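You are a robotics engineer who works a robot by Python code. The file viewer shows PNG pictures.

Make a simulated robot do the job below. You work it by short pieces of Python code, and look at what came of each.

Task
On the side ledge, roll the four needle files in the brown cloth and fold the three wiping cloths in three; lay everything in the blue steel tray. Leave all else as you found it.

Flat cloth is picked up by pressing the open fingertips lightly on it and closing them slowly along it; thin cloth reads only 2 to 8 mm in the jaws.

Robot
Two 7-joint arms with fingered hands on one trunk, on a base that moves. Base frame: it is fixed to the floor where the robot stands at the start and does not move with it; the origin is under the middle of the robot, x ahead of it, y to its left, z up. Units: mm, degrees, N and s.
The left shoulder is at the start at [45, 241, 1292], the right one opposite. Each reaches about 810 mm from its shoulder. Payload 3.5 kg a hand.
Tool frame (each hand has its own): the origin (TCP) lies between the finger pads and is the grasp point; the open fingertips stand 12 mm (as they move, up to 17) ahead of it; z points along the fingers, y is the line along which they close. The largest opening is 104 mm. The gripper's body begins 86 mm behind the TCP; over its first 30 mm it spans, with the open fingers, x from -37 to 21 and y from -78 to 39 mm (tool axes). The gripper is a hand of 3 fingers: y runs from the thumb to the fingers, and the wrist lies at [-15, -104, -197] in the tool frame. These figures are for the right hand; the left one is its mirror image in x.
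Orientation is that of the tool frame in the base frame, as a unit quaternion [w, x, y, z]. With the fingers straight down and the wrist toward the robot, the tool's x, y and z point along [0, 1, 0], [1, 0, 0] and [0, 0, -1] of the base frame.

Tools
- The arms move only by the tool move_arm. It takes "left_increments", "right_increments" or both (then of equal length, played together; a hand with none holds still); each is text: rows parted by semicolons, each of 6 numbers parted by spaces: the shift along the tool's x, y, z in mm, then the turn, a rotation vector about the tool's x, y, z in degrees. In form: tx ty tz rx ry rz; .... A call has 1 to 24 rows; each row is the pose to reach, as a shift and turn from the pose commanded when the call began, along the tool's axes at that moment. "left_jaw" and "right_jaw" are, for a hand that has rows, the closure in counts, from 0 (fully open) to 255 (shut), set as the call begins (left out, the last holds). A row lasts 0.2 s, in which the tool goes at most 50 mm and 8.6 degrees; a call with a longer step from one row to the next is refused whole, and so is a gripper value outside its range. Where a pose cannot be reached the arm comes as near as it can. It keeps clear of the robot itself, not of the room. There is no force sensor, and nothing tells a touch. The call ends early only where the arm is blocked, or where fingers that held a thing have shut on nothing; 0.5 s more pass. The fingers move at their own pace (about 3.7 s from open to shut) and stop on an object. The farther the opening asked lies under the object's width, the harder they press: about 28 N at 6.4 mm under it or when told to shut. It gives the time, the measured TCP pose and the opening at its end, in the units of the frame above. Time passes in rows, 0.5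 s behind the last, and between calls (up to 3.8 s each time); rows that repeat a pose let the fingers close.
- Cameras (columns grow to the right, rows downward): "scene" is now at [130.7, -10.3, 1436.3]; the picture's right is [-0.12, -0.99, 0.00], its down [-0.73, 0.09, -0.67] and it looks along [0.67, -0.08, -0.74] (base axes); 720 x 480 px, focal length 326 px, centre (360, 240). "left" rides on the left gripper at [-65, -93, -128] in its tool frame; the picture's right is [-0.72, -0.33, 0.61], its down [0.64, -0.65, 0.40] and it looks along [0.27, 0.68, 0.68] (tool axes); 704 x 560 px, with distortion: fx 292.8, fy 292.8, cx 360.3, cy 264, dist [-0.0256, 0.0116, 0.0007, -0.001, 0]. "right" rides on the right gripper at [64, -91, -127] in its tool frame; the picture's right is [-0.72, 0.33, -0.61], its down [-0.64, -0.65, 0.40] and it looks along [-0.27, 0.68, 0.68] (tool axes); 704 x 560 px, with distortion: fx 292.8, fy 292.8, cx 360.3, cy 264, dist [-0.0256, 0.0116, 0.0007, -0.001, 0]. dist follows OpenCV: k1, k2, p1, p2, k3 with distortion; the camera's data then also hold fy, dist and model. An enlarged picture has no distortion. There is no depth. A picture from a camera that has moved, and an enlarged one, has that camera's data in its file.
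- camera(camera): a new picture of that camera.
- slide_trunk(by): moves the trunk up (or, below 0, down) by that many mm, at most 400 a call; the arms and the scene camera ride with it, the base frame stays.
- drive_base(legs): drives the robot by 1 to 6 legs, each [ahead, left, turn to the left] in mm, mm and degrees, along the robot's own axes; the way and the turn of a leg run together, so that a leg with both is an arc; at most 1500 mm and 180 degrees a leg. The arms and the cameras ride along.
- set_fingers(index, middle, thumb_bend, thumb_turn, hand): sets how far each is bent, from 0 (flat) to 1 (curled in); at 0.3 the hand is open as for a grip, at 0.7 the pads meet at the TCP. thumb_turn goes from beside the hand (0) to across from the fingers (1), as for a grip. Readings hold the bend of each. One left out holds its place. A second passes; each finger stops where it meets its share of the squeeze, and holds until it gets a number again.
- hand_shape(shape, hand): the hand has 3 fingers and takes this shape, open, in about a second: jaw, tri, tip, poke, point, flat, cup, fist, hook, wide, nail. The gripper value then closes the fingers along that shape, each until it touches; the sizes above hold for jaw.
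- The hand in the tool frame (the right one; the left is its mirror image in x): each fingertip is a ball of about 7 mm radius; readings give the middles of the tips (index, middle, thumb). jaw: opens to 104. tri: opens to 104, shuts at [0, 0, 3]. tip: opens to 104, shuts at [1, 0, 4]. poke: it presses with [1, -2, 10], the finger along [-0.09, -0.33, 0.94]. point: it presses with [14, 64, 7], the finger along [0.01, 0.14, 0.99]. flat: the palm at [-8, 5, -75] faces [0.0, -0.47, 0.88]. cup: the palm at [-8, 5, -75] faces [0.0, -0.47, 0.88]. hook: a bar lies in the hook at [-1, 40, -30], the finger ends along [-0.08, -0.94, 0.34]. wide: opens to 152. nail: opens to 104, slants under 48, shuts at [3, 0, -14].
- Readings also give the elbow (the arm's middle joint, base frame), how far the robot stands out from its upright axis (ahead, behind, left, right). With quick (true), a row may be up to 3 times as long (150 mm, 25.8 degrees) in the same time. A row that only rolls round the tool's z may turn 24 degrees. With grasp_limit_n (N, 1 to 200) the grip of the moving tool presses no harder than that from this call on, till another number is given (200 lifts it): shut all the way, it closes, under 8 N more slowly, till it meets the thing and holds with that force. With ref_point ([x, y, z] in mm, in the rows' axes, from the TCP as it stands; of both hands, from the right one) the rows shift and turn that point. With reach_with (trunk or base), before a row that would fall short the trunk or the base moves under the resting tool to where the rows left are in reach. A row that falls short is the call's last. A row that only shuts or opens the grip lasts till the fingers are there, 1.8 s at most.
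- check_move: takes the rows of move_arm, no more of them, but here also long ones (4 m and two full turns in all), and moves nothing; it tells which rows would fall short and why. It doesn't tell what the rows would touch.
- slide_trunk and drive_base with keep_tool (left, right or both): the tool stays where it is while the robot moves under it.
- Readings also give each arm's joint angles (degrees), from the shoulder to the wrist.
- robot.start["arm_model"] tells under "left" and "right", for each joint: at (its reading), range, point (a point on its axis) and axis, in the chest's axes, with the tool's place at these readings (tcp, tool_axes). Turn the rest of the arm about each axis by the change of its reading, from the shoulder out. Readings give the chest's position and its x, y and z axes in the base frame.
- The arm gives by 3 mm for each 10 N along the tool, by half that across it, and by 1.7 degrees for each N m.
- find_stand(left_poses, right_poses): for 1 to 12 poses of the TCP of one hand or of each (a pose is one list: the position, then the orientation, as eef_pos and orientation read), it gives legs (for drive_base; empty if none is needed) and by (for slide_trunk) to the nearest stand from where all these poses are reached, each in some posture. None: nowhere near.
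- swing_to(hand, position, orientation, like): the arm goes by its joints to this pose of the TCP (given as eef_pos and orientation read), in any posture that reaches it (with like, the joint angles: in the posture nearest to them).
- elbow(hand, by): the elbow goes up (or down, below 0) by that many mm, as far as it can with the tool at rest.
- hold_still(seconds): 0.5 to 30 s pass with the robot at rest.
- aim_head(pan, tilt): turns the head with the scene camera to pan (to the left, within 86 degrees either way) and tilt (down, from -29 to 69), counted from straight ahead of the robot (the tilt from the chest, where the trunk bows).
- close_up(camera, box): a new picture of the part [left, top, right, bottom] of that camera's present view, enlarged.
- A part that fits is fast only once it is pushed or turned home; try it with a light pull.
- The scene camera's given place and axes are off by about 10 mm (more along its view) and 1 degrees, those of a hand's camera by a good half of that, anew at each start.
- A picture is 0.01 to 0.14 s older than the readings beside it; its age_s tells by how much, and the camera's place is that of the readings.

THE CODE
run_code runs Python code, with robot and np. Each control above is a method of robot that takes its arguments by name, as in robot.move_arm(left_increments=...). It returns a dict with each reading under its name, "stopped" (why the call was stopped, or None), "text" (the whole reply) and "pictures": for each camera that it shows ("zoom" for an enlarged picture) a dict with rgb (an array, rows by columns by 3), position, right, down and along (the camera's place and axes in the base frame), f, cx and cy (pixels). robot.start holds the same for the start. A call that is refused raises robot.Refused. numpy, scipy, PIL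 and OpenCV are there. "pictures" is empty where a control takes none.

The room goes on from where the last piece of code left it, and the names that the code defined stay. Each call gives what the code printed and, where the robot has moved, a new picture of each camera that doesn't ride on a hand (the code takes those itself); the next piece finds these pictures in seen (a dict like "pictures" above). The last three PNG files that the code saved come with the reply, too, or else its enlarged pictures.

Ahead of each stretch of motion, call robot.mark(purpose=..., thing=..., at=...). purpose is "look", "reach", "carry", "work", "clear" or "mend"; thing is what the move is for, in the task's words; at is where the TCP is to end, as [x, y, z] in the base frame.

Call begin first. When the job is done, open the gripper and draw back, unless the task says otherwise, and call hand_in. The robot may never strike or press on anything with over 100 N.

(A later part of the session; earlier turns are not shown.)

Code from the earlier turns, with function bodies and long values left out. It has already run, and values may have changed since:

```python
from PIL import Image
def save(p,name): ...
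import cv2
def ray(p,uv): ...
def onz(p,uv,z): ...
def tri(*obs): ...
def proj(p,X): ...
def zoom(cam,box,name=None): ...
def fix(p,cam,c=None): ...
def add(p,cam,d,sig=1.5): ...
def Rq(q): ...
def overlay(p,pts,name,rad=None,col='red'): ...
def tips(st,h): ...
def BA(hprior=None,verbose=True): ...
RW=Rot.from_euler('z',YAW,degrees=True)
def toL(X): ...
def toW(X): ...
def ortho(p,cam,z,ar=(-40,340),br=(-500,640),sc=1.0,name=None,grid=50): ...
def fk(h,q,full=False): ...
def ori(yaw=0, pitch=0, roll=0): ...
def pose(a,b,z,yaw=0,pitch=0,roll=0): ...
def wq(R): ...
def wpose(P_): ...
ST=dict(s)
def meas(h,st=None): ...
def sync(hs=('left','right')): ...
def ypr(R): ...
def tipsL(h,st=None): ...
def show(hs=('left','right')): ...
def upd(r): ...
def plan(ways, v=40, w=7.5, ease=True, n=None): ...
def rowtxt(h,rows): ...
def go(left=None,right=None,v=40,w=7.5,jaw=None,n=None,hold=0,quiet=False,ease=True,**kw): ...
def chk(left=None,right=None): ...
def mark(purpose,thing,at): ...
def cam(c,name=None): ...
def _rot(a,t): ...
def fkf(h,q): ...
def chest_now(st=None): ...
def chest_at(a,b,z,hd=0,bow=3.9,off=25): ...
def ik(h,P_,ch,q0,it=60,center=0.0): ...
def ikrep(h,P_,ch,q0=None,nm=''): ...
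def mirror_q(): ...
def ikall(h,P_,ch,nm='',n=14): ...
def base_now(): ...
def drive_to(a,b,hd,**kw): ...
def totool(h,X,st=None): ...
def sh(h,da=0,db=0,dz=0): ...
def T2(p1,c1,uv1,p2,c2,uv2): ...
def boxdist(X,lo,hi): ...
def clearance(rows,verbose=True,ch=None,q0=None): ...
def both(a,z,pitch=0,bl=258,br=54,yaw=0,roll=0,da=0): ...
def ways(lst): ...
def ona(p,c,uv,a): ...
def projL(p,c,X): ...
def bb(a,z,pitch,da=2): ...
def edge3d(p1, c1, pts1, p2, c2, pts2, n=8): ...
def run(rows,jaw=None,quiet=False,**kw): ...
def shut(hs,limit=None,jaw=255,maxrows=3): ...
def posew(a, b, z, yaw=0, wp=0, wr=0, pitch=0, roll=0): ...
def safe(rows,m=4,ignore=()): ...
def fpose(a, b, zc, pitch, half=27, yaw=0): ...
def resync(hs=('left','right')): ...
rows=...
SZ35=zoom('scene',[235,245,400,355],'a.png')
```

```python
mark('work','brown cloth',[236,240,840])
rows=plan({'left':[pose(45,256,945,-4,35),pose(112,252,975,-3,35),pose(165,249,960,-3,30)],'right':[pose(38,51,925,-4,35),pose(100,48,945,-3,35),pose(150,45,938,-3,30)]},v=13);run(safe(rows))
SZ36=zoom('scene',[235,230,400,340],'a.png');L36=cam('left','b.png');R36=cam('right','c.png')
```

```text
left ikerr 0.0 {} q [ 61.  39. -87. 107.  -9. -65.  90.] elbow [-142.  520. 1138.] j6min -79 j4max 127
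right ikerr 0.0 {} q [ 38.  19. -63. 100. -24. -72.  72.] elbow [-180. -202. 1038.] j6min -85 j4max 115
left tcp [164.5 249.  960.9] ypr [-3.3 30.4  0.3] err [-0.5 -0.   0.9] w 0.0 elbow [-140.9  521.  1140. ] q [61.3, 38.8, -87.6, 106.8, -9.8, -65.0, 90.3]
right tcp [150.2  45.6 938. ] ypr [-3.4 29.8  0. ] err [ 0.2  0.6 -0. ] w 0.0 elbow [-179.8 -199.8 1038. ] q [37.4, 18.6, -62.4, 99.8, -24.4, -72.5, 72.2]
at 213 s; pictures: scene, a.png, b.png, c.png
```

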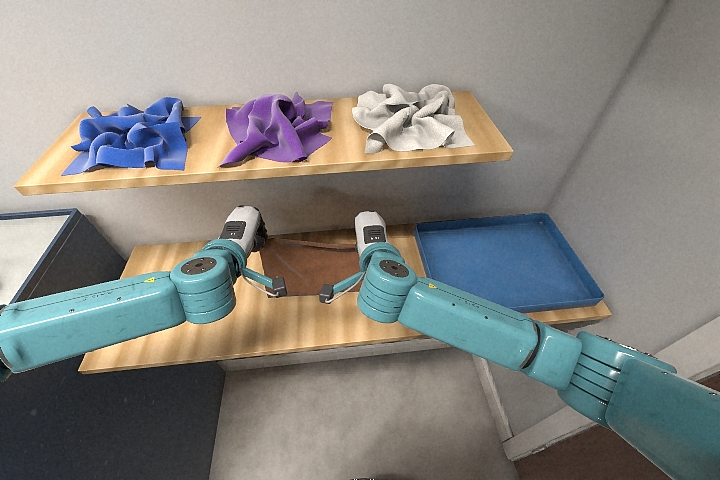

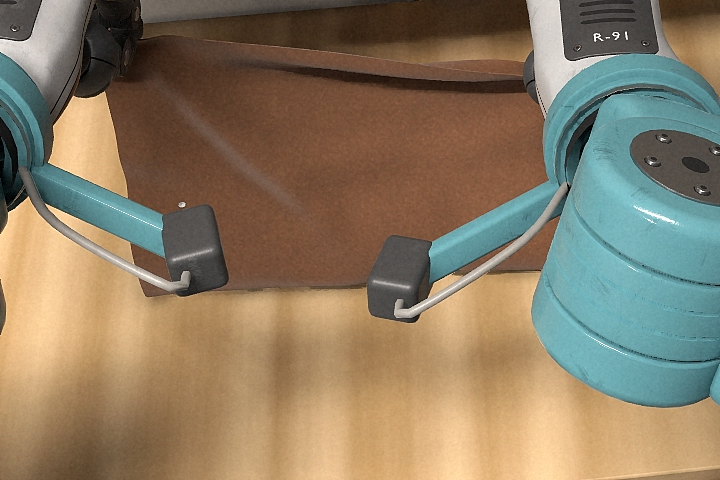

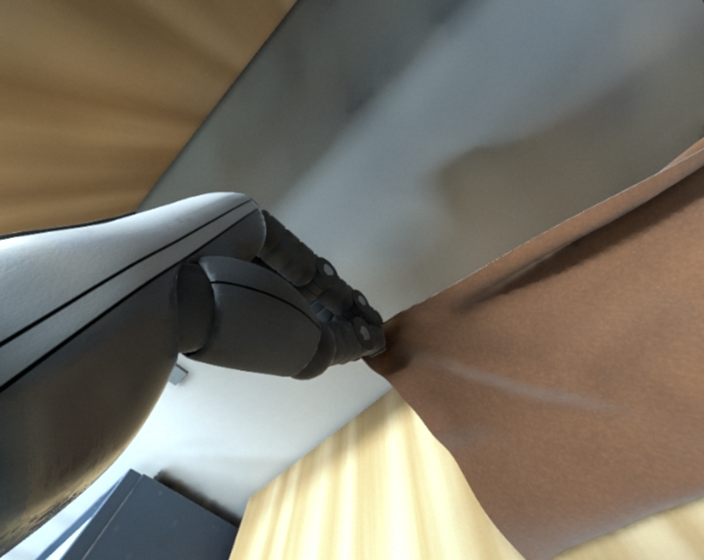

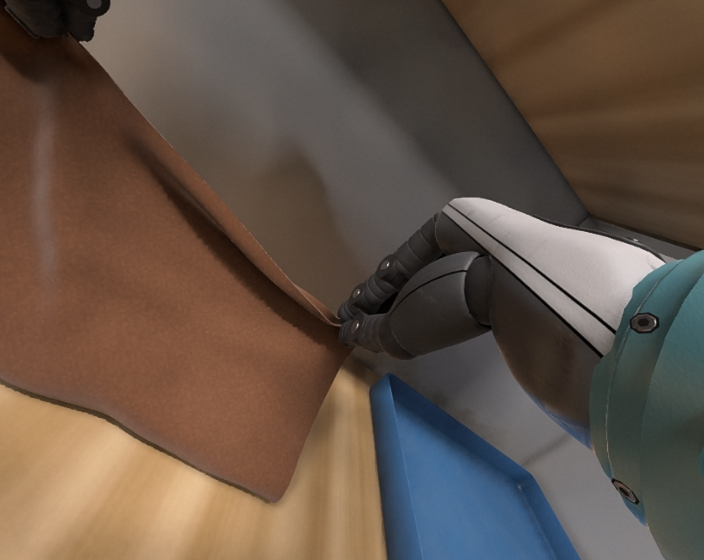

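```python
q=fix(SZ36,'scene');print([toL(onz(q,uv,824))[:2] for uv in [(146,296),(260,291),(365,286),(460,274),(540,270)]],toL(onz(fix(R36,'right'),(277,502),824)))
rows=plan({'left':[pose(212,246,920,-3,22),pose(240,244,870,-3,8),pose(243,243,840,-3,-6)],'right':[pose(195,42,905,-3,22),pose(220,40,865,-3,8),pose(224,39,840,-3,-6)]},v=14);run(safe(rows))
SZ37=zoom('scene',[235,225,400,335],'a.png');L37=cam('left','b.png');R37=cam('right','c.png')
```

```text
[array([113.6, 259.2]), array([110.2, 203.6]), array([107.4, 152.2]), array([109. , 105.2]), array([106.9,  65.6])] [108.9  10.6 824. ]
left ikerr 0.0 {'shelf': (24, 'fore', 11), 'ledge': (36, 'knuckle', 11), 'wall': (1, 'knuckle', 11)} q [ 71.   8. -91.  35.  59. -42.  39.] elbow [ -76.  366. 1154.] j6min -64 j4max 104
right ikerr 0.0 {'shelf': (40, 'wrist', 9), 'ledge': (36, 'knuckle', 11), 'wall': (20, 'knuckle', 11)} q [ 58.  -0. -56.  40.  21. -57.  44.] elbow [ -99. -102. 1112.] j6min -71 j4max 98
Traceback (most recent call last):
  File "code96", line 3, in <module>
    rows=plan({'left':[pose(212,246,920,-3,22),pose(240,244,870,-3,8),pose(243,243,840,-3,-6)],'right':[pose(195,42,905,-3,22),pose(220,40,865,-3,8),pose(224,39,840,-3,-6)]},v=14);run(safe(rows))
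                                                                                                                                                                                        ~~~~^^^^^^
  File "code85", line 7, in safe
    assert k in ignore or v[0]>=m,(h,k,v)
           ^^^^^^^^^^^^^^^^^^^^^^
AssertionError: ('left', 'wall', (1, 'knuckle', 11))
at 213 s; pictures: none, as the robot has not moved
```

```python
rows=plan({'left':[pose(208,242,920,-3,22),pose(234,238,870,-3,10),pose(237,237,840,-3,2)],'right':[pose(195,38,905,-3,22),pose(222,33,865,-3,10),pose(227,32,840,-3,2)]},v=14);run(safe(rows))
SZ37=zoom('scene',[235,225,400,335],'a.png');L37=cam('left','b.png');R37=cam('right','c.png')
```

```text
left ikerr 0.0 {'shelf': (39, 'wrist', 7), 'ledge': (40, 'knuckle', 11), 'wall': (16, 'knuckle', 11)} q [ 68.  15. -92.  52.  39. -41.  59.] elbow [ -85.  403. 1145.] j6min -64 j4max 105
right ikerr 0.0 {'ledge': (40, 'knuckle', 11), 'wall': (26, 'knuckle', 11)} q [ 53.   5. -58.  51.  12. -55.  52.] elbow [-113. -129. 1090.] j6min -71 j4max 98
left tcp [236.8 236.8 840.3] ypr [-3.3  2.3 -0.1] err [-0.2 -0.2  0.3] w 0.0 elbow [ -86.6  406.2 1142. ] q [67.8, 15.3, -90.7, 53.1, 37.7, -41.4, 59.1]
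right tcp [226.8  32.  840.1] ypr [-3.1  1.9 -0. ] err [-0.2 -0.   0.1] w 0.0 elbow [-113.4 -129.2 1087.9] q [53.1, 4.9, -56.8, 51.9, 11.7, -55.6, 51.7]
at 216 s; pictures: scene, a.png, b.png, c.png
```

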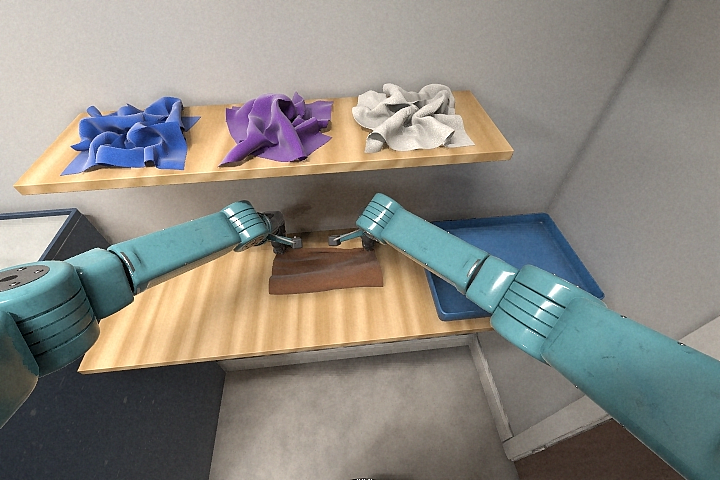

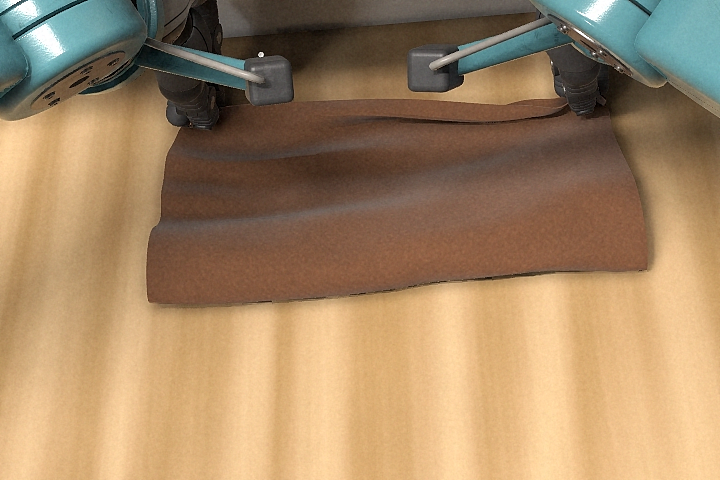

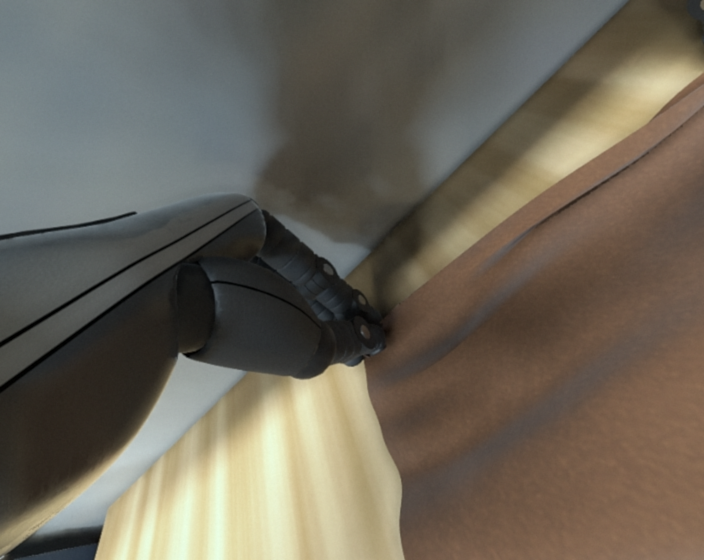

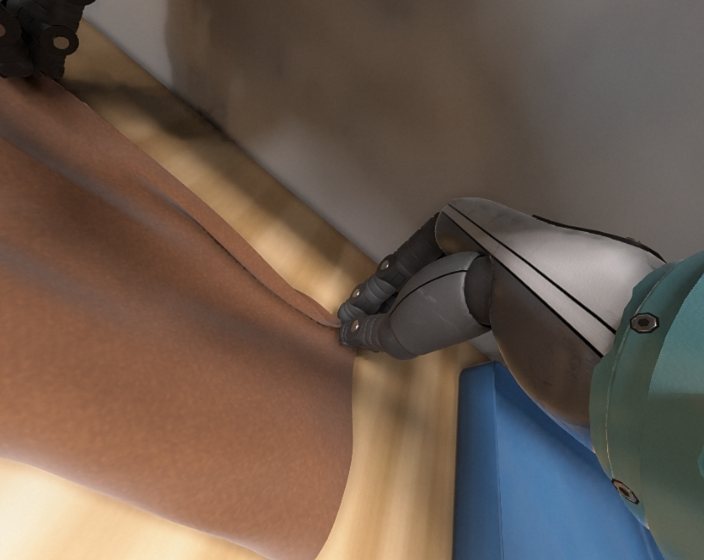

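```python
ortho(SZ37,'scene',830,ar=(70,290),br=(-10,290),sc=2.5,name='a.png',grid=20)
im=ortho(SZ37,'scene',830,ar=(70,290),br=(-10,290),sc=2.5)
g=cv2.GaussianBlur(im.astype('float32'),(0,0),2);g=np.clip((g-[70,35,20])*2.6,0,255).astype('uint8');Image.fromarray(g).save('b.png')
```

```text
at 216 s; pictures: a.png, b.png
```

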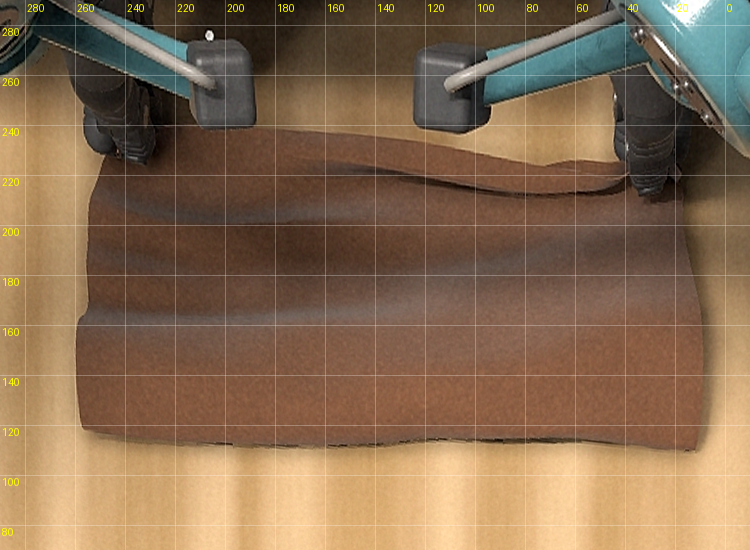

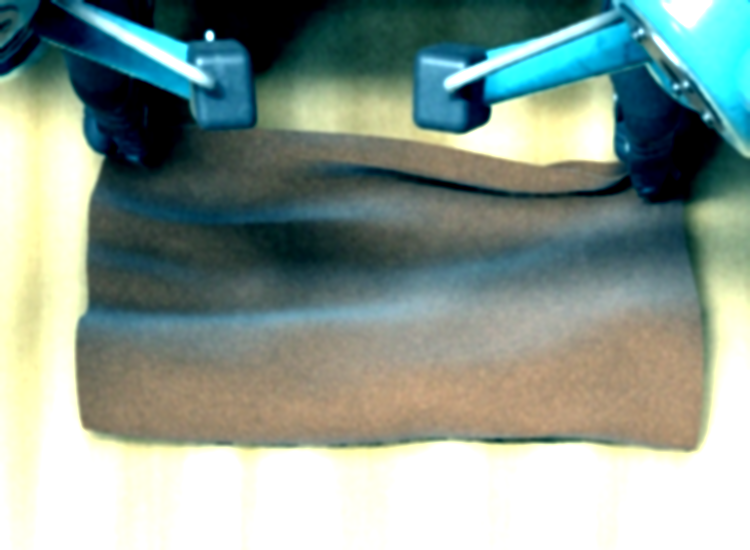

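```python
rows=plan({'left':[pose(242,237,840,-3,10)],'right':[pose(246,31,840,-3,13)]},v=7);run(safe(rows))
mark('clear','brown cloth',[170,290,880])
go(left=sh('left',-3),right=sh('right',-3),n=2,hold=1,jaw={'left':205,'right':205},quiet=True)
mark('look','brown cloth',[185,285,880])
rows=plan({'left':[pose(236,238,866,-3,12),pose(185,290,880,-70,25)],'right':[pose(240,30,866,-3,14),pose(185,-8,885,70,25)]},v=[14,35]);run(safe(rows))
SZ38=zoom('scene',[235,225,400,335],'a.png');L38=cam('left','b.png');R38=cam('right','c.png')
```

```text
left ikerr 0.0 {'ledge': (41, 'knuckle', 0), 'wall': (17, 'knuckle', 0)} q [ 65.  17. -90.  58.  21. -40.  72.] elbow [ -95.  417. 1131.] j6min -41 j4max 58
right ikerr 0.0 {'ledge': (41, 'knuckle', 0), 'wall': (19, 'knuckle', 3)} q [ 50.   6. -59.  53.  -2. -48.  63.] elbow [-123. -132. 1077.] j6min -54 j4max 53
left tcp [241.8 236.6 841.4] ypr [-3.2 10.3 -0.2] err [-0.2 -0.4  1.4] w 0.0 elbow [ -95.8  418.9 1130. ] q [64.6, 17.8, -89.6, 58.4, 20.7, -39.9, 71.7]
right tcp [245.6  30.6 839.8] ypr [-3.2 12.9 -0.3] err [-0.4 -0.4 -0.2] w 0.0 elbow [-120.8 -133.4 1079. ] q [51.2, 5.9, -60.6, 52.6, -1.5, -48.4, 63.8]
left ikerr 0.0 {'shelf': (42, 'fore', 10), 'wall': (25, 'knuckle', 0)} q [  79.   24. -135.   38.   29.   54.   58.] elbow [ -85.  460. 1183.] j6min -44 j4max 70
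right ikerr 0.1 {'shelf': (31, 'fore', 10), 'wall': (22, 'knuckle', 0)} q [  85.   19. -147.   47.   46.   48.   51.] elbow [ -67. -208. 1207.] j6min -53 j4max 70
left tcp [184.2 289.4 880.9] ypr [-70.5  25.2   0.3] err [-0.8 -0.6  0.9] w 21.0 elbow [ -90.6  467.4 1176. ] q [76.8, 26.4, -124.4, 38.2, 17.2, 52.6, 61.6]
right tcp [184.4  -8.6 884.8] ypr [69.8 24.8 -0.2] err [-0.6 -0.6 -0.2] w 20.7 elbow [ -68.4 -212.  1208. ] q [85.4, 19.4, -145.4, 47.7, 44.6, 46.4, 51.4]
at 222 s; pictures: scene, a.png, b.png, c.png
```

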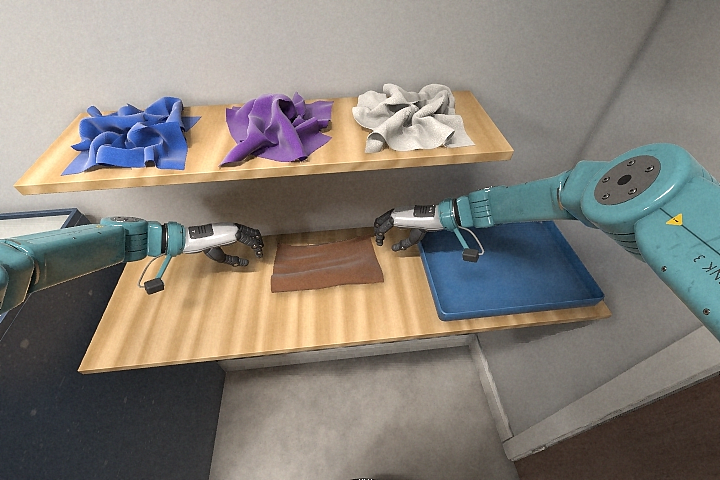

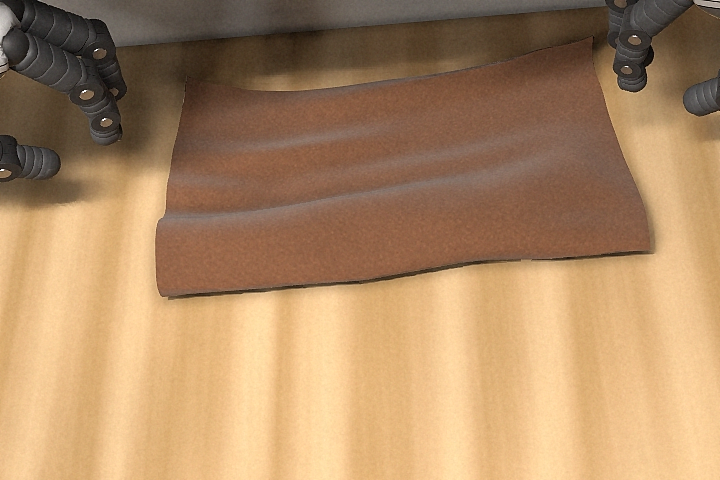

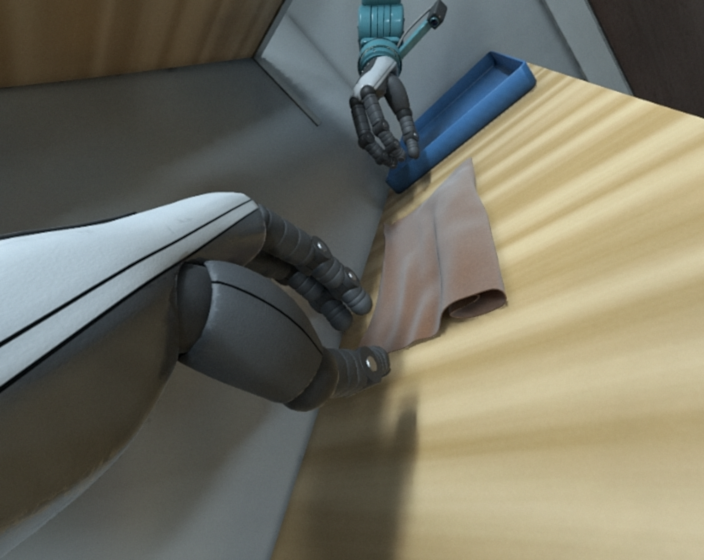

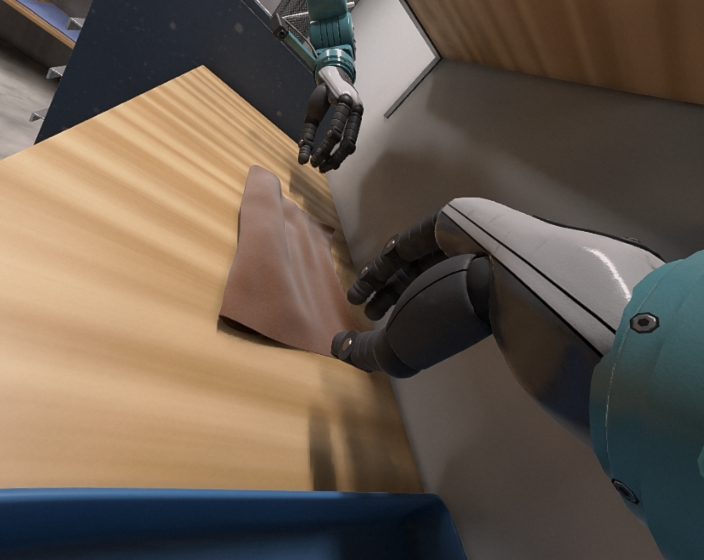

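```python
LZ38=zoom('left',[425,265,525,345],'a.png');RZ38=zoom('right',[200,280,330,380],'b.png');ortho(SZ38,'scene',830,ar=(70,290),br=(-10,290),sc=2.5,name='c.png',grid=20);
```

```text
at 222 s; pictures: a.png, b.png, c.png
```

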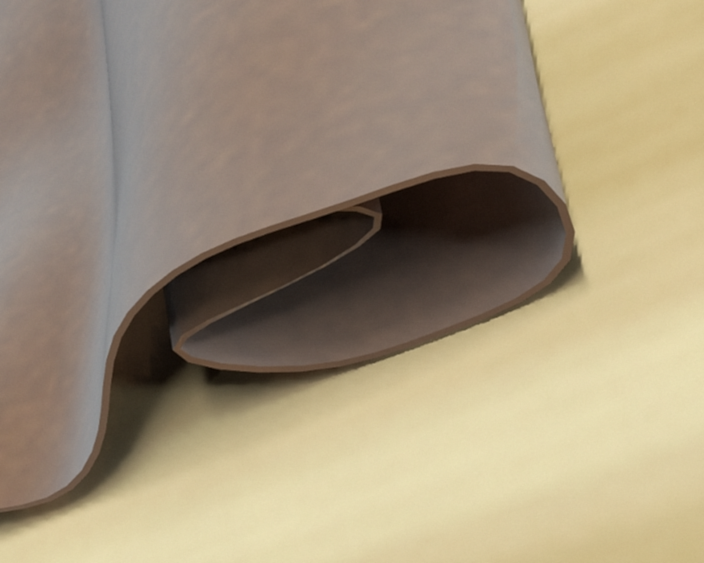

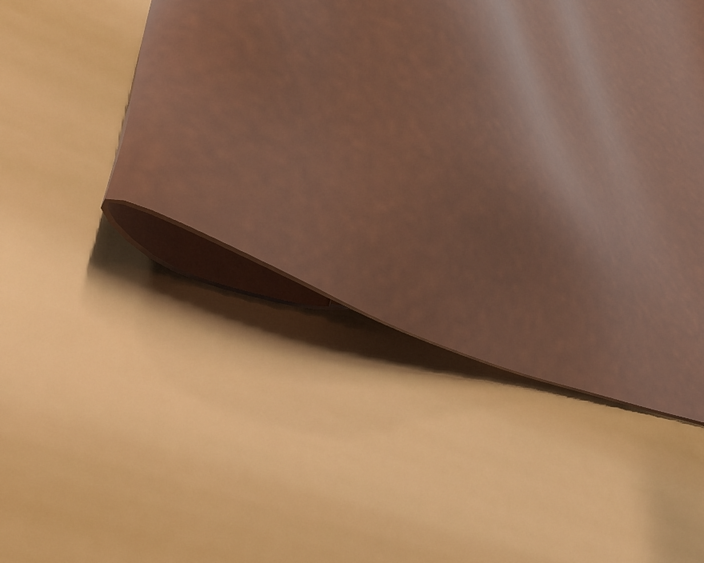

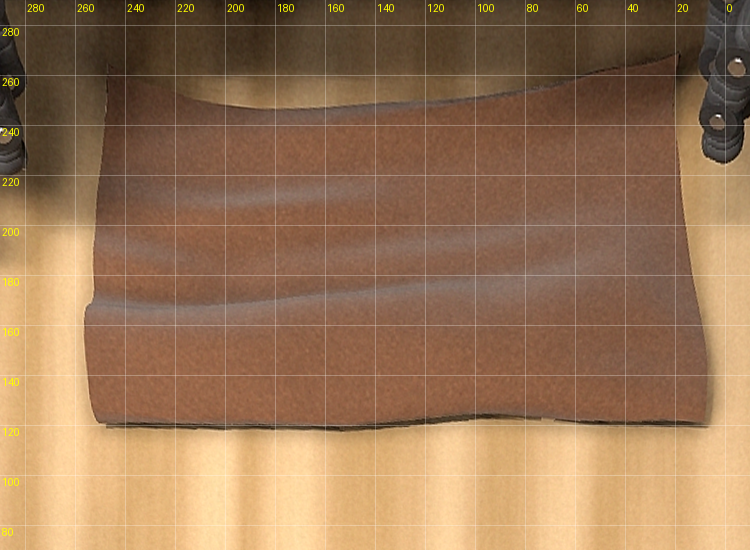

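```python
def onb(p,c,uv,b):
    o,d=ray(fix(p,c),uv);o=toL(o);d=RW.inv().apply(d);return o+d*(b-o[1])/d[1]
print('left',[onb(LZ38,'left',uv,b_) for uv,b_ in [((572,240),251),((480,168),254),((160,285),255),((100,450),252),((280,370),249),((175,347),247),((378,220),243)]])
print('right',[onb(RZ38,'right',uv,b_) for uv,b_ in [((104,203),7),((330,300),12),((520,372),17)]],[toL(onz(fix(RZ38,'right'),uv,z_)) for uv,z_ in [((200,283),823),((330,305),824)]])
rows=plan({'left':[pose(190,262,876,-35,12),pose(162,240,862,0,0)],'right':[pose(190,10,878,35,12),pose(160,29,862,0,0)]},v=35);clearance(rows);
```

```text
left [array([124.3, 251. , 826.3]), array([125., 254., 840.]), array([153.2, 255. , 843.6]), array([172.8, 252. , 825.6]), array([154.1, 249. , 823.5]), array([161.5, 247. , 829.3]), array([139.2, 243. , 830. ])]
right [array([122.3,   7. , 832.5]), array([155.1,  12. , 825. ]), array([189.3,  17. , 819. ])] [array([139. ,   9.5, 823. ]), array([155.7,  12.1, 824. ])]
left ikerr 0.0 {'shelf': (42, 'wrist', 7)} q [  82.   24. -114.   82.   37.  -50.   89.] elbow [ -77.  454. 1203.] j6min -50 j4max 82
right ikerr 0.0 {'shelf': (30, 'fore', 1)} q [ 62.  21. -83.  80.  26. -64.  71.] elbow [-103. -208. 1123.] j6min -64 j4max 80
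at 222 s; pictures: none, as the robot has not moved
```

```python
mark('reach','brown cloth',[157,235,832])
rows=plan({'left':[pose(185,260,876,-35,12),pose(158,235,862,0,-3),pose(157,235,832.3,0,-3)],'right':[pose(185,10,878,35,12),pose(156,27,862,0,-3),pose(155,27,832.3,0,-3)]},v=[35,30,9]);run(safe(rows),jaw={'left':188,'right':188})
print(tipsL('left'),tipsL('right'))
zoom('left',[280,200,560,450],'a.png');zoom('right',[150,200,430,450],'b.png');zoom('scene',[235,225,400,335],'c.png')
```

```text
left ikerr 0.0 {'shelf': (36, 'wrist', 10), 'ledge': (30, 'knuckle', 14)} q [  79.   21. -116.   76.   40.  -47.   87.] elbow [ -75.  438. 1189.] j6min -50 j4max 83
right ikerr 0.0 {'shelf': (32, 'fore', 1), 'ledge': (30, 'knuckle', 14)} q [ 60.  19. -84.  74.  28. -61.  69.] elbow [-105. -198. 1114.] j6min -64 j4max 82
left tcp [156.9 234.8 833.9] ypr [-0.  -2.7 -0.1] err [-0.1 -0.2  1.6] w 26.3 elbow [ -75.7  438.4 1190. ] q [79.6, 21.1, -115.7, 76.6, 39.9, -47.0, 87.6]
right tcp [155.3  27.  834.2] ypr [-0.2 -3.1 -0.1] err [ 0.3 -0.   1.9] w 26.0 elbow [ -93.8 -198.9 1133. ] q [65.3, 19.1, -91.8, 73.9, 31.4, -58.5, 74.2]
[[178.4 228.6 829.5]
 [177.6 246.3 828.7]
 [135.2 235.  832.7]] [[175.7  33.1 829.5]
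 [176.5  16.2 829.1]
 [134.2  27.  832.8]]
at 225 s; pictures: scene, a.png, b.png, c.png
```

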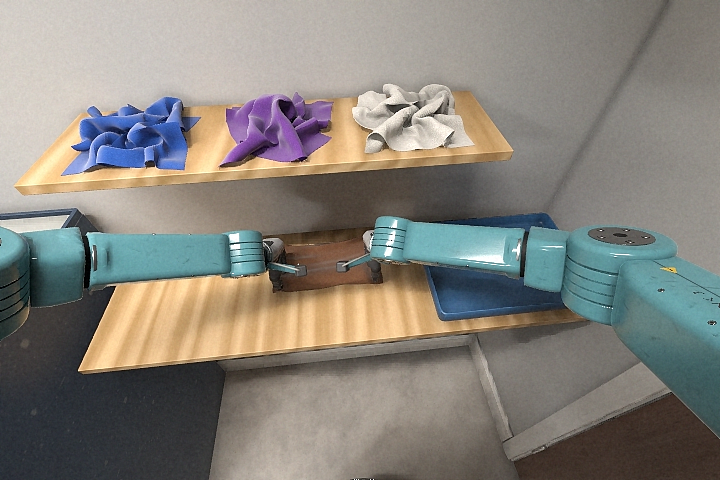

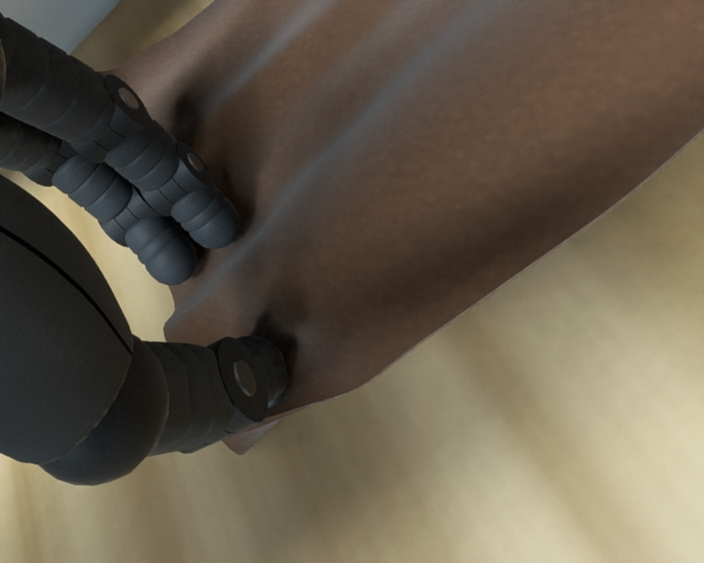

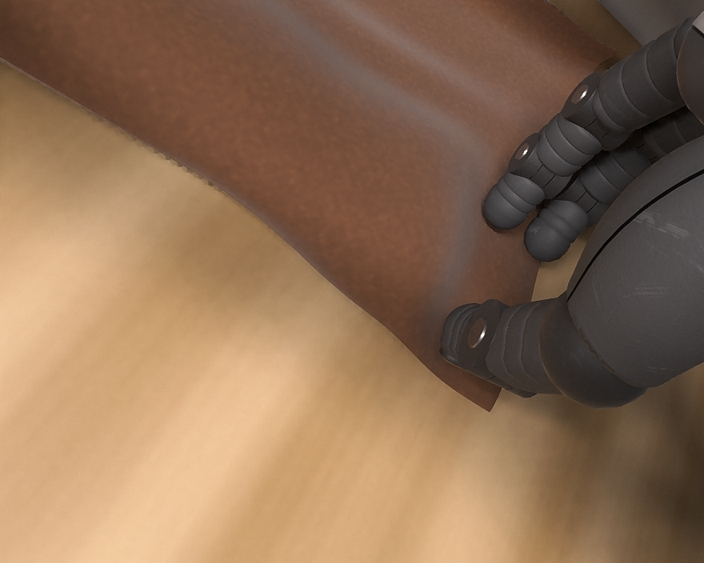

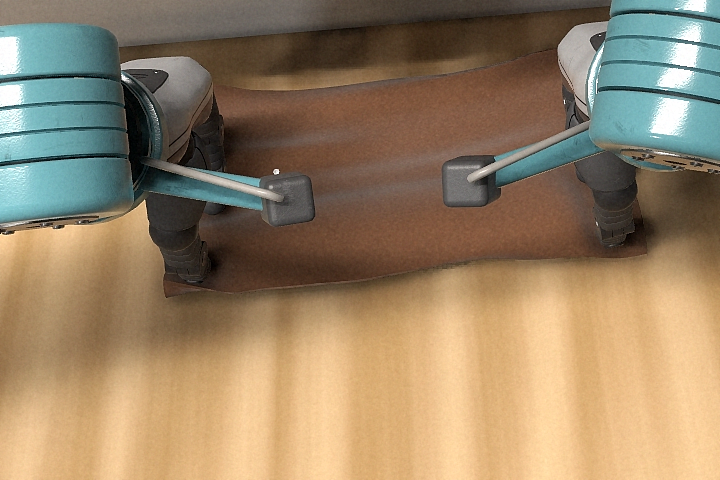

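```python
rows={'left':[pose(157,235,832.6,0,-1.2)]*7,'right':[pose(155,27,832.8,0,-1.2)]*7}
run(rows,jaw={'left':255,'right':255},grasp_limit_n=20)
print(ST['left_fingertips'],ST['right_fingertips'])
zoom('left',[280,200,560,450],'a.png');zoom('right',[150,200,430,450],'b.png')
mark('work','brown cloth',[80,235,845])
go(left=pose(150,235,860,0,10),right=pose(148,28,860,0,10),v=9)
print(ST['left_fingertips'],ST['right_fingertips'])
zoom('scene',[235,225,400,335],'c.png')
```

```text
left tcp [157.8 234.7 835.7] ypr [-0.1 -1.1 -0.3] err [ 0.8 -0.3  3.1] w 0.0 elbow [ -77.1  441.2 1189. ] q [79.3, 21.7, -115.4, 77.9, 36.7, -47.6, 89.8]
right tcp [154.6  27.5 833.9] ypr [-0.2 -1.4 -0.3] err [-0.4  0.5  1.1] w 0.0 elbow [ -96.6 -200.4 1131. ] q [64.8, 19.6, -92.0, 75.4, 28.5, -58.8, 76.3]
[[-7.5, 2.9, 3.7], [9.8, 3.4, 4.8], [-1.1, -10.8, 4.5]] [[5.6, 1.0, 4.5], [-11.8, -1.8, 3.0], [-1.0, -2.9, 3.8]]
left tcp [149.6 234.4 860.4] ypr [-0.1 10.4 -0.2] err [-0.4 -0.6  0.4] w 0.0 elbow [ -85.1  465.2 1187. ] q [78.5, 26.4, -115.3, 90.8, 16.4, -56.9, 104.1]
right tcp [147.7  27.4 860.9] ypr [-0.2 10.1 -0.3] err [-0.3 -0.6  0.9] w 0.0 elbow [-107.9 -224.5 1124. ] q [62.6, 24.2, -92.4, 88.5, 11.2, -64.7, 87.4]
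[[-7.5, 2.9, 3.7], [11.2, 2.8, 5.6], [-1.1, -10.8, 4.5]] [[7.1, 4.4, 5.4], [-11.0, -1.4, 2.1], [-0.4, -2.0, 2.7]]
at 229 s; pictures: scene, a.png, b.png, c.png
```

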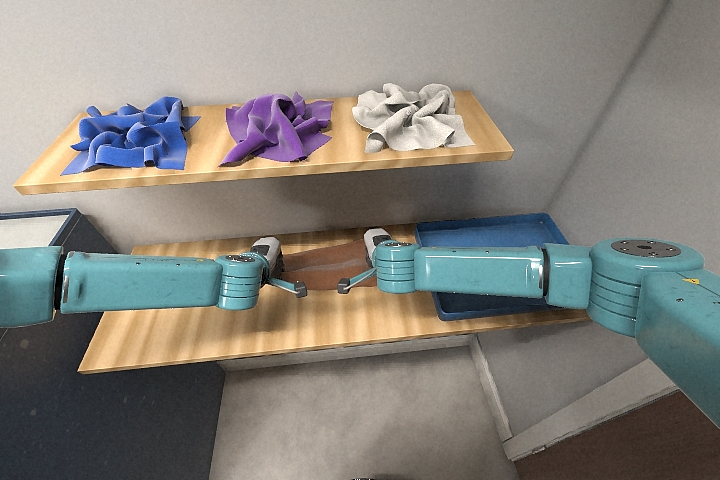

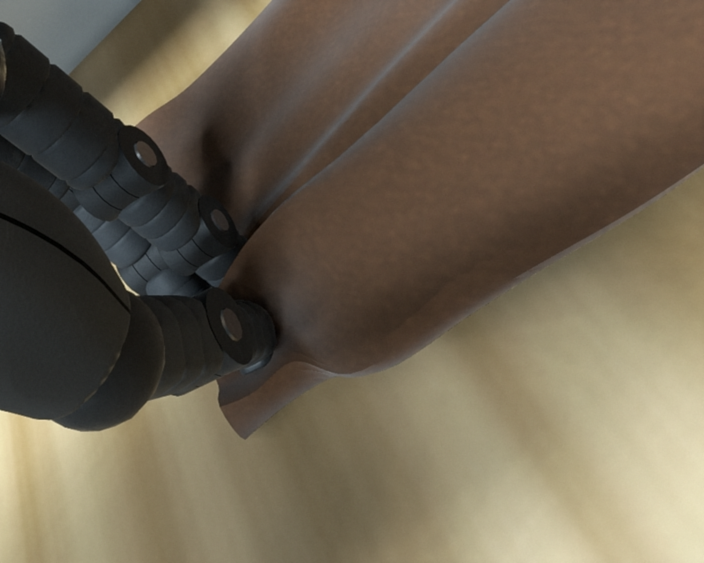

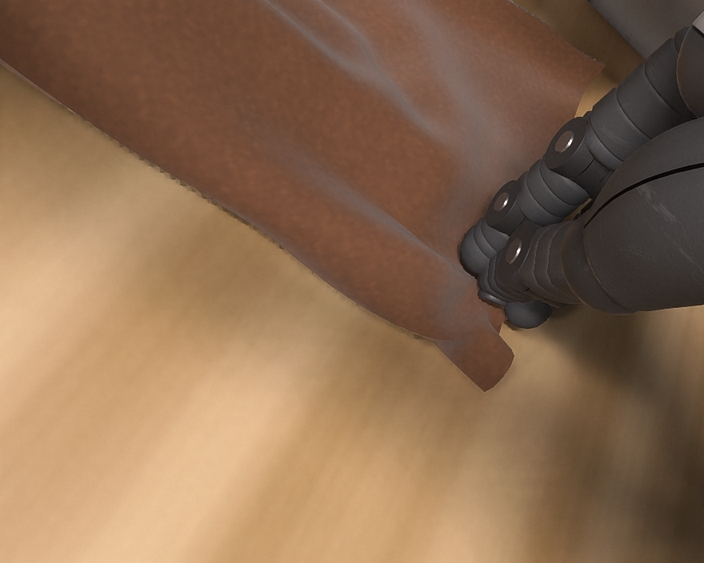

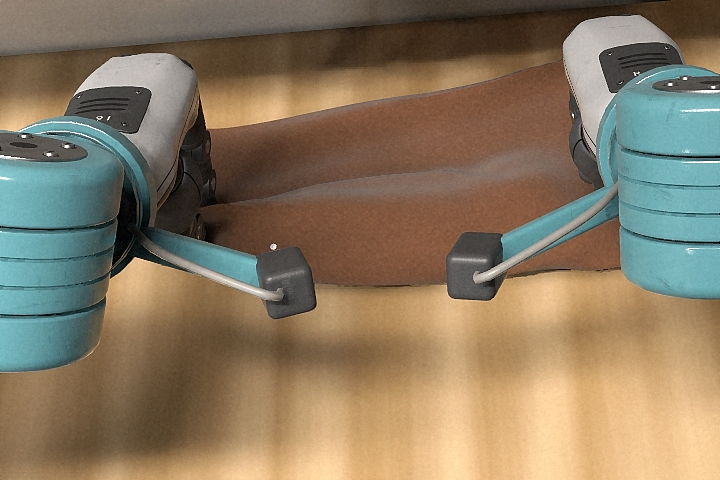

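```python
RZ40=zoom('right',[130,180,430,450],'a.png');L40=cam('left','b.png');R40=cam('right','c.png')
```

```text
at 234 s; pictures: a.png, b.png, c.png
```

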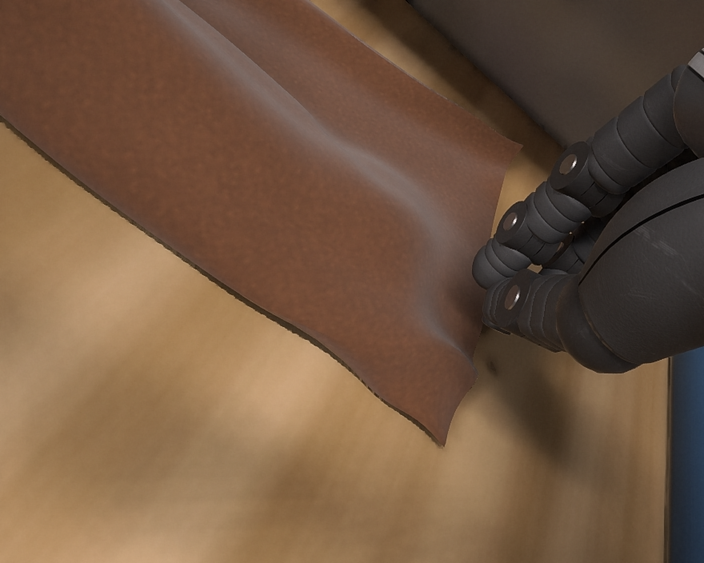

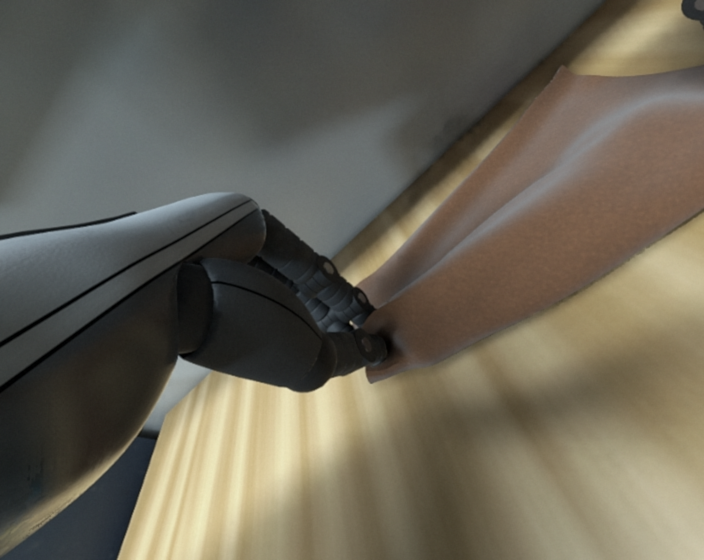

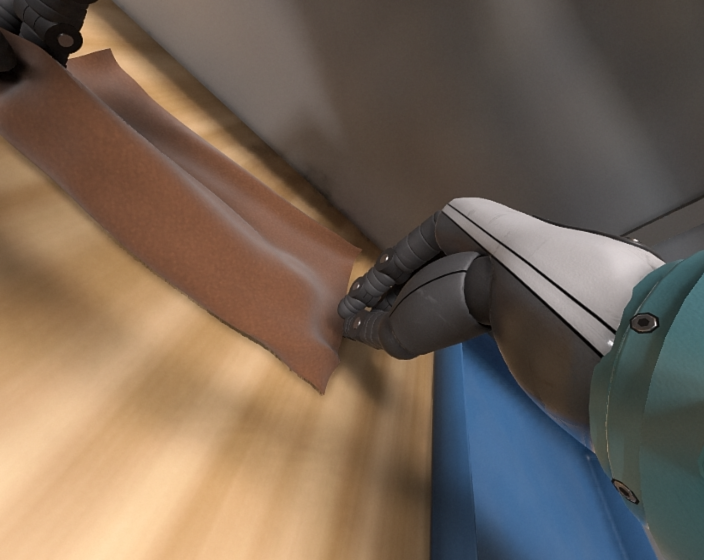

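```python
ortho(RZ40,'right',826,ar=(90,270),br=(-10,150),sc=3.5,name='a.png',grid=10)
LZ40=zoom('left',[540,40,704,240],'b.png')
print(T2(RZ40,'right',(523,146),L40,'left',(562,67)))
```

```text
(array([256.3,  28.6, 831.2]), np.float64(0.43202670919785024))
at 238 s; pictures: a.png, b.png
```

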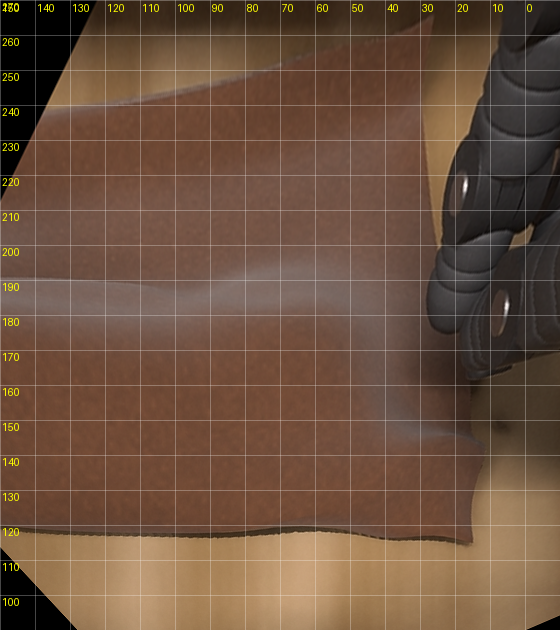

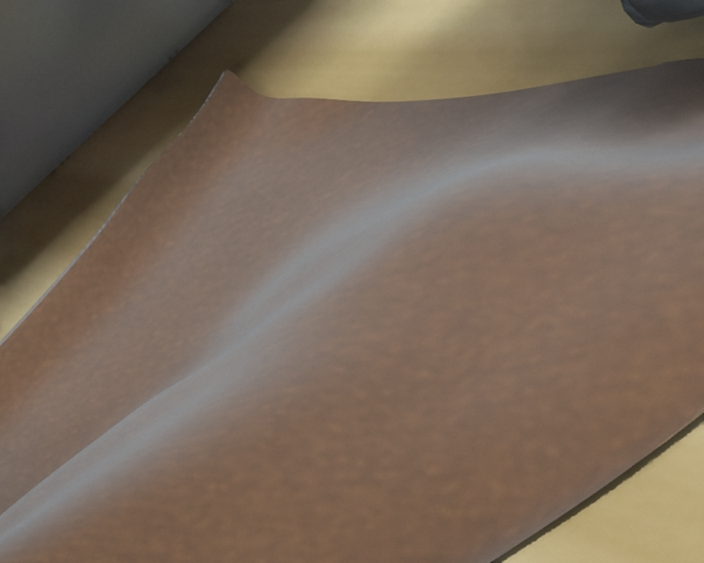

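```python
mark('mend','brown cloth',[148,33,832])
go(left=pose(153,235,848,0,6),right=pose(146,32,858,0,0,-3),v=6,jaw={'right':100},hold=8,quiet=True)
go(right=pose(146,33,832.2,0,0,-3),v=9);print(tipsL('right'))
zoom('right',[130,200,450,480],'a.png')
rows=plan({'right':[pose(153,33,832.6,0,0,-3)]},n=11,ease=False);rows['right']+=[rows['right'][-1]]*2
run(rows,jaw={'right':255});print(ST['right_fingertips'])
zoom('right',[130,180,430,450],'b.png')
mark('work','brown cloth',[80,235,845])
go(left=pose(148,235,860,0,10),right=pose(146,32,858,0,10,-3),v=8);print(ST['right_fingertips'])
zoom('right',[130,180,430,450],'c.png')
```

```text
right tcp [145.8  32.7 832.2] ypr [ 0.1  0.1 -3.2] err [-0.2 -0.3 -0. ] w 63.8 elbow [ -97.4 -195.5 1126. ] q [63.9, 18.4, -92.7, 77.2, 24.4, -62.9, 78.2]
[[184.4  38.5 827.4]
 [183.8  21.4 829. ]
 [106.8  31.9 829. ]]
right tcp [152.6  32.9 834.2] ypr [ 0.1  0.2 -3.2] err [-0.4 -0.1  1.6] w 0.0 elbow [ -96.1 -191.2 1127. ] q [64.3, 17.8, -92.3, 75.5, 25.2, -62.1, 77.0]
[[7.6, 3.1, 4.6], [-11.1, 2.4, 5.1], [0.1, -12.3, 3.6]]
left tcp [147.8 235.1 860.4] ypr [ 0.  10.3 -0.1] err [-0.2  0.1  0.4] w 0.0 elbow [ -86.4  467.  1185. ] q [78.1, 26.7, -114.7, 91.3, 16.1, -57.5, 103.7]
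right tcp [145.6  32.1 858.4] ypr [-0.1  9.9 -3.1] err [-0.4  0.1  0.4] w 0.0 elbow [-101.8 -212.4 1126. ] q [63.8, 21.9, -94.4, 87.2, 11.8, -67.7, 87.5]
[[7.1, 4.4, 3.8], [-11.1, 2.4, 5.1], [0.1, -12.3, 3.6]]
at 249 s; pictures: scene, a.png, b.png, c.png
```

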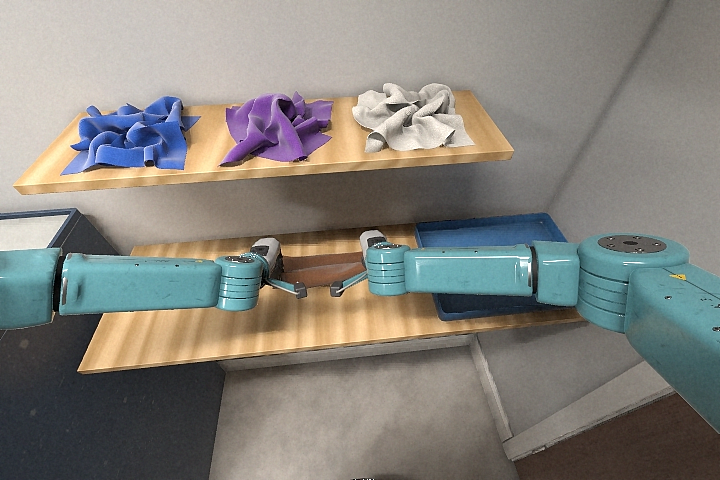

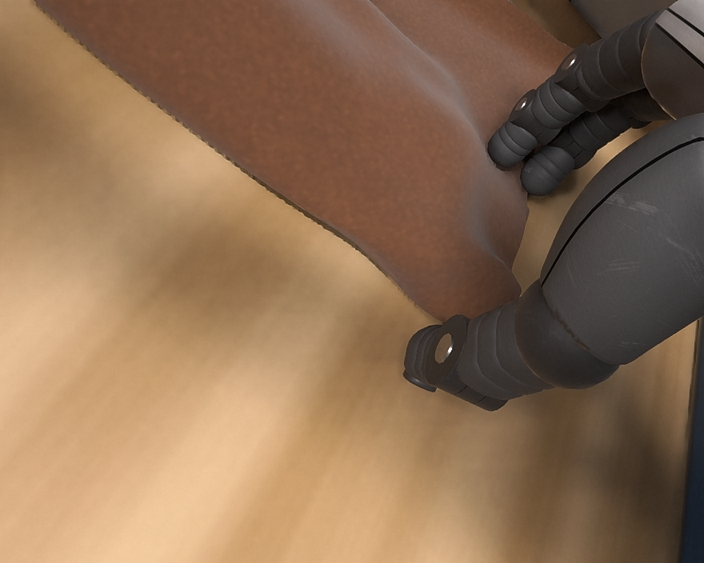

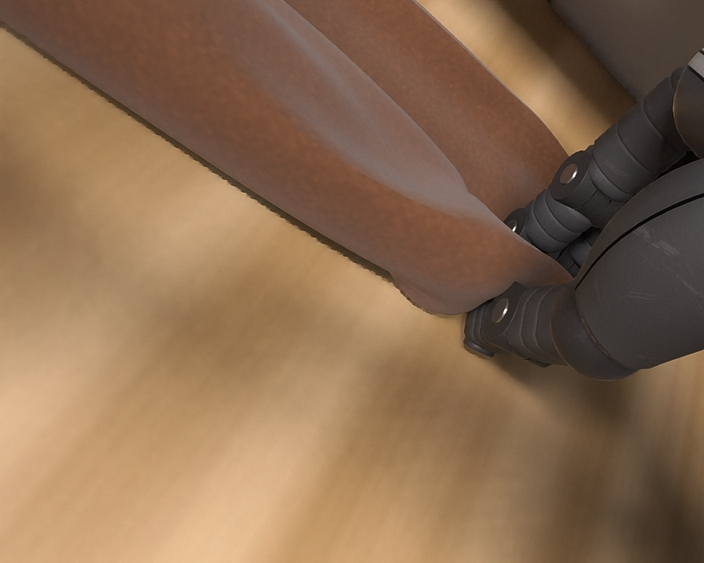

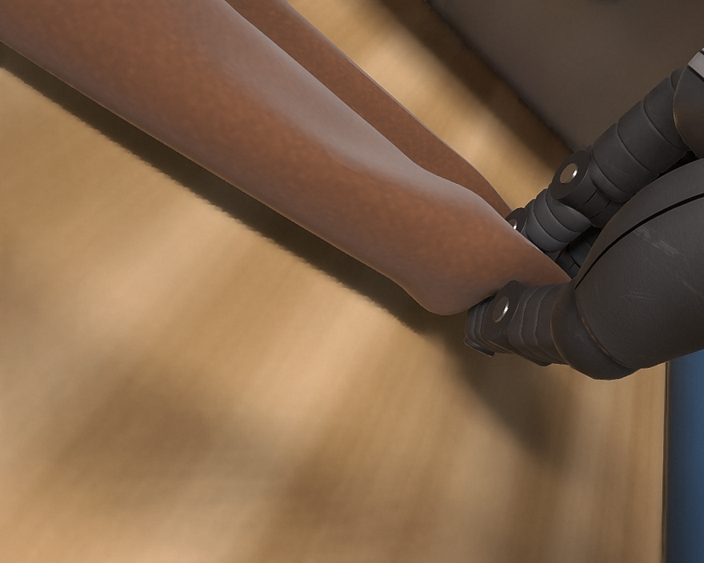

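```python
import time
show()
```

```text
left tcp [147.8 235.1 860.4] ypr [ 0.  10.3 -0.1] err [-0.2  0.1  0.4] w 0.0 elbow [ -86.4  467.  1185. ] q [78.1, 26.7, -114.7, 91.3, 16.1, -57.5, 103.7]
right tcp [145.6  32.1 858.4] ypr [-0.1  9.9 -3.1] err [-0.4  0.1  0.4] w 0.0 elbow [-101.8 -212.4 1126. ] q [63.8, 21.9, -94.4, 87.2, 11.8, -67.7, 87.5]
at 249 s; pictures: none, as the robot has not moved
```

```python
ps=zoom('scene',[235,225,400,335],'s.png');pl=cam('left','l.png');pr=cam('right','r.png')
print(tipsL('left'),tipsL('right'))
```

```text
[[151.3 227.6 857.3]
 [150.7 245.7 855.9]
 [137.9 234.  854. ]] [[150.6  39.  855. ]
 [148.7  20.8 854.4]
 [134.   32.1 852.7]]
at 249 s; pictures: s.png, l.png, r.png
```

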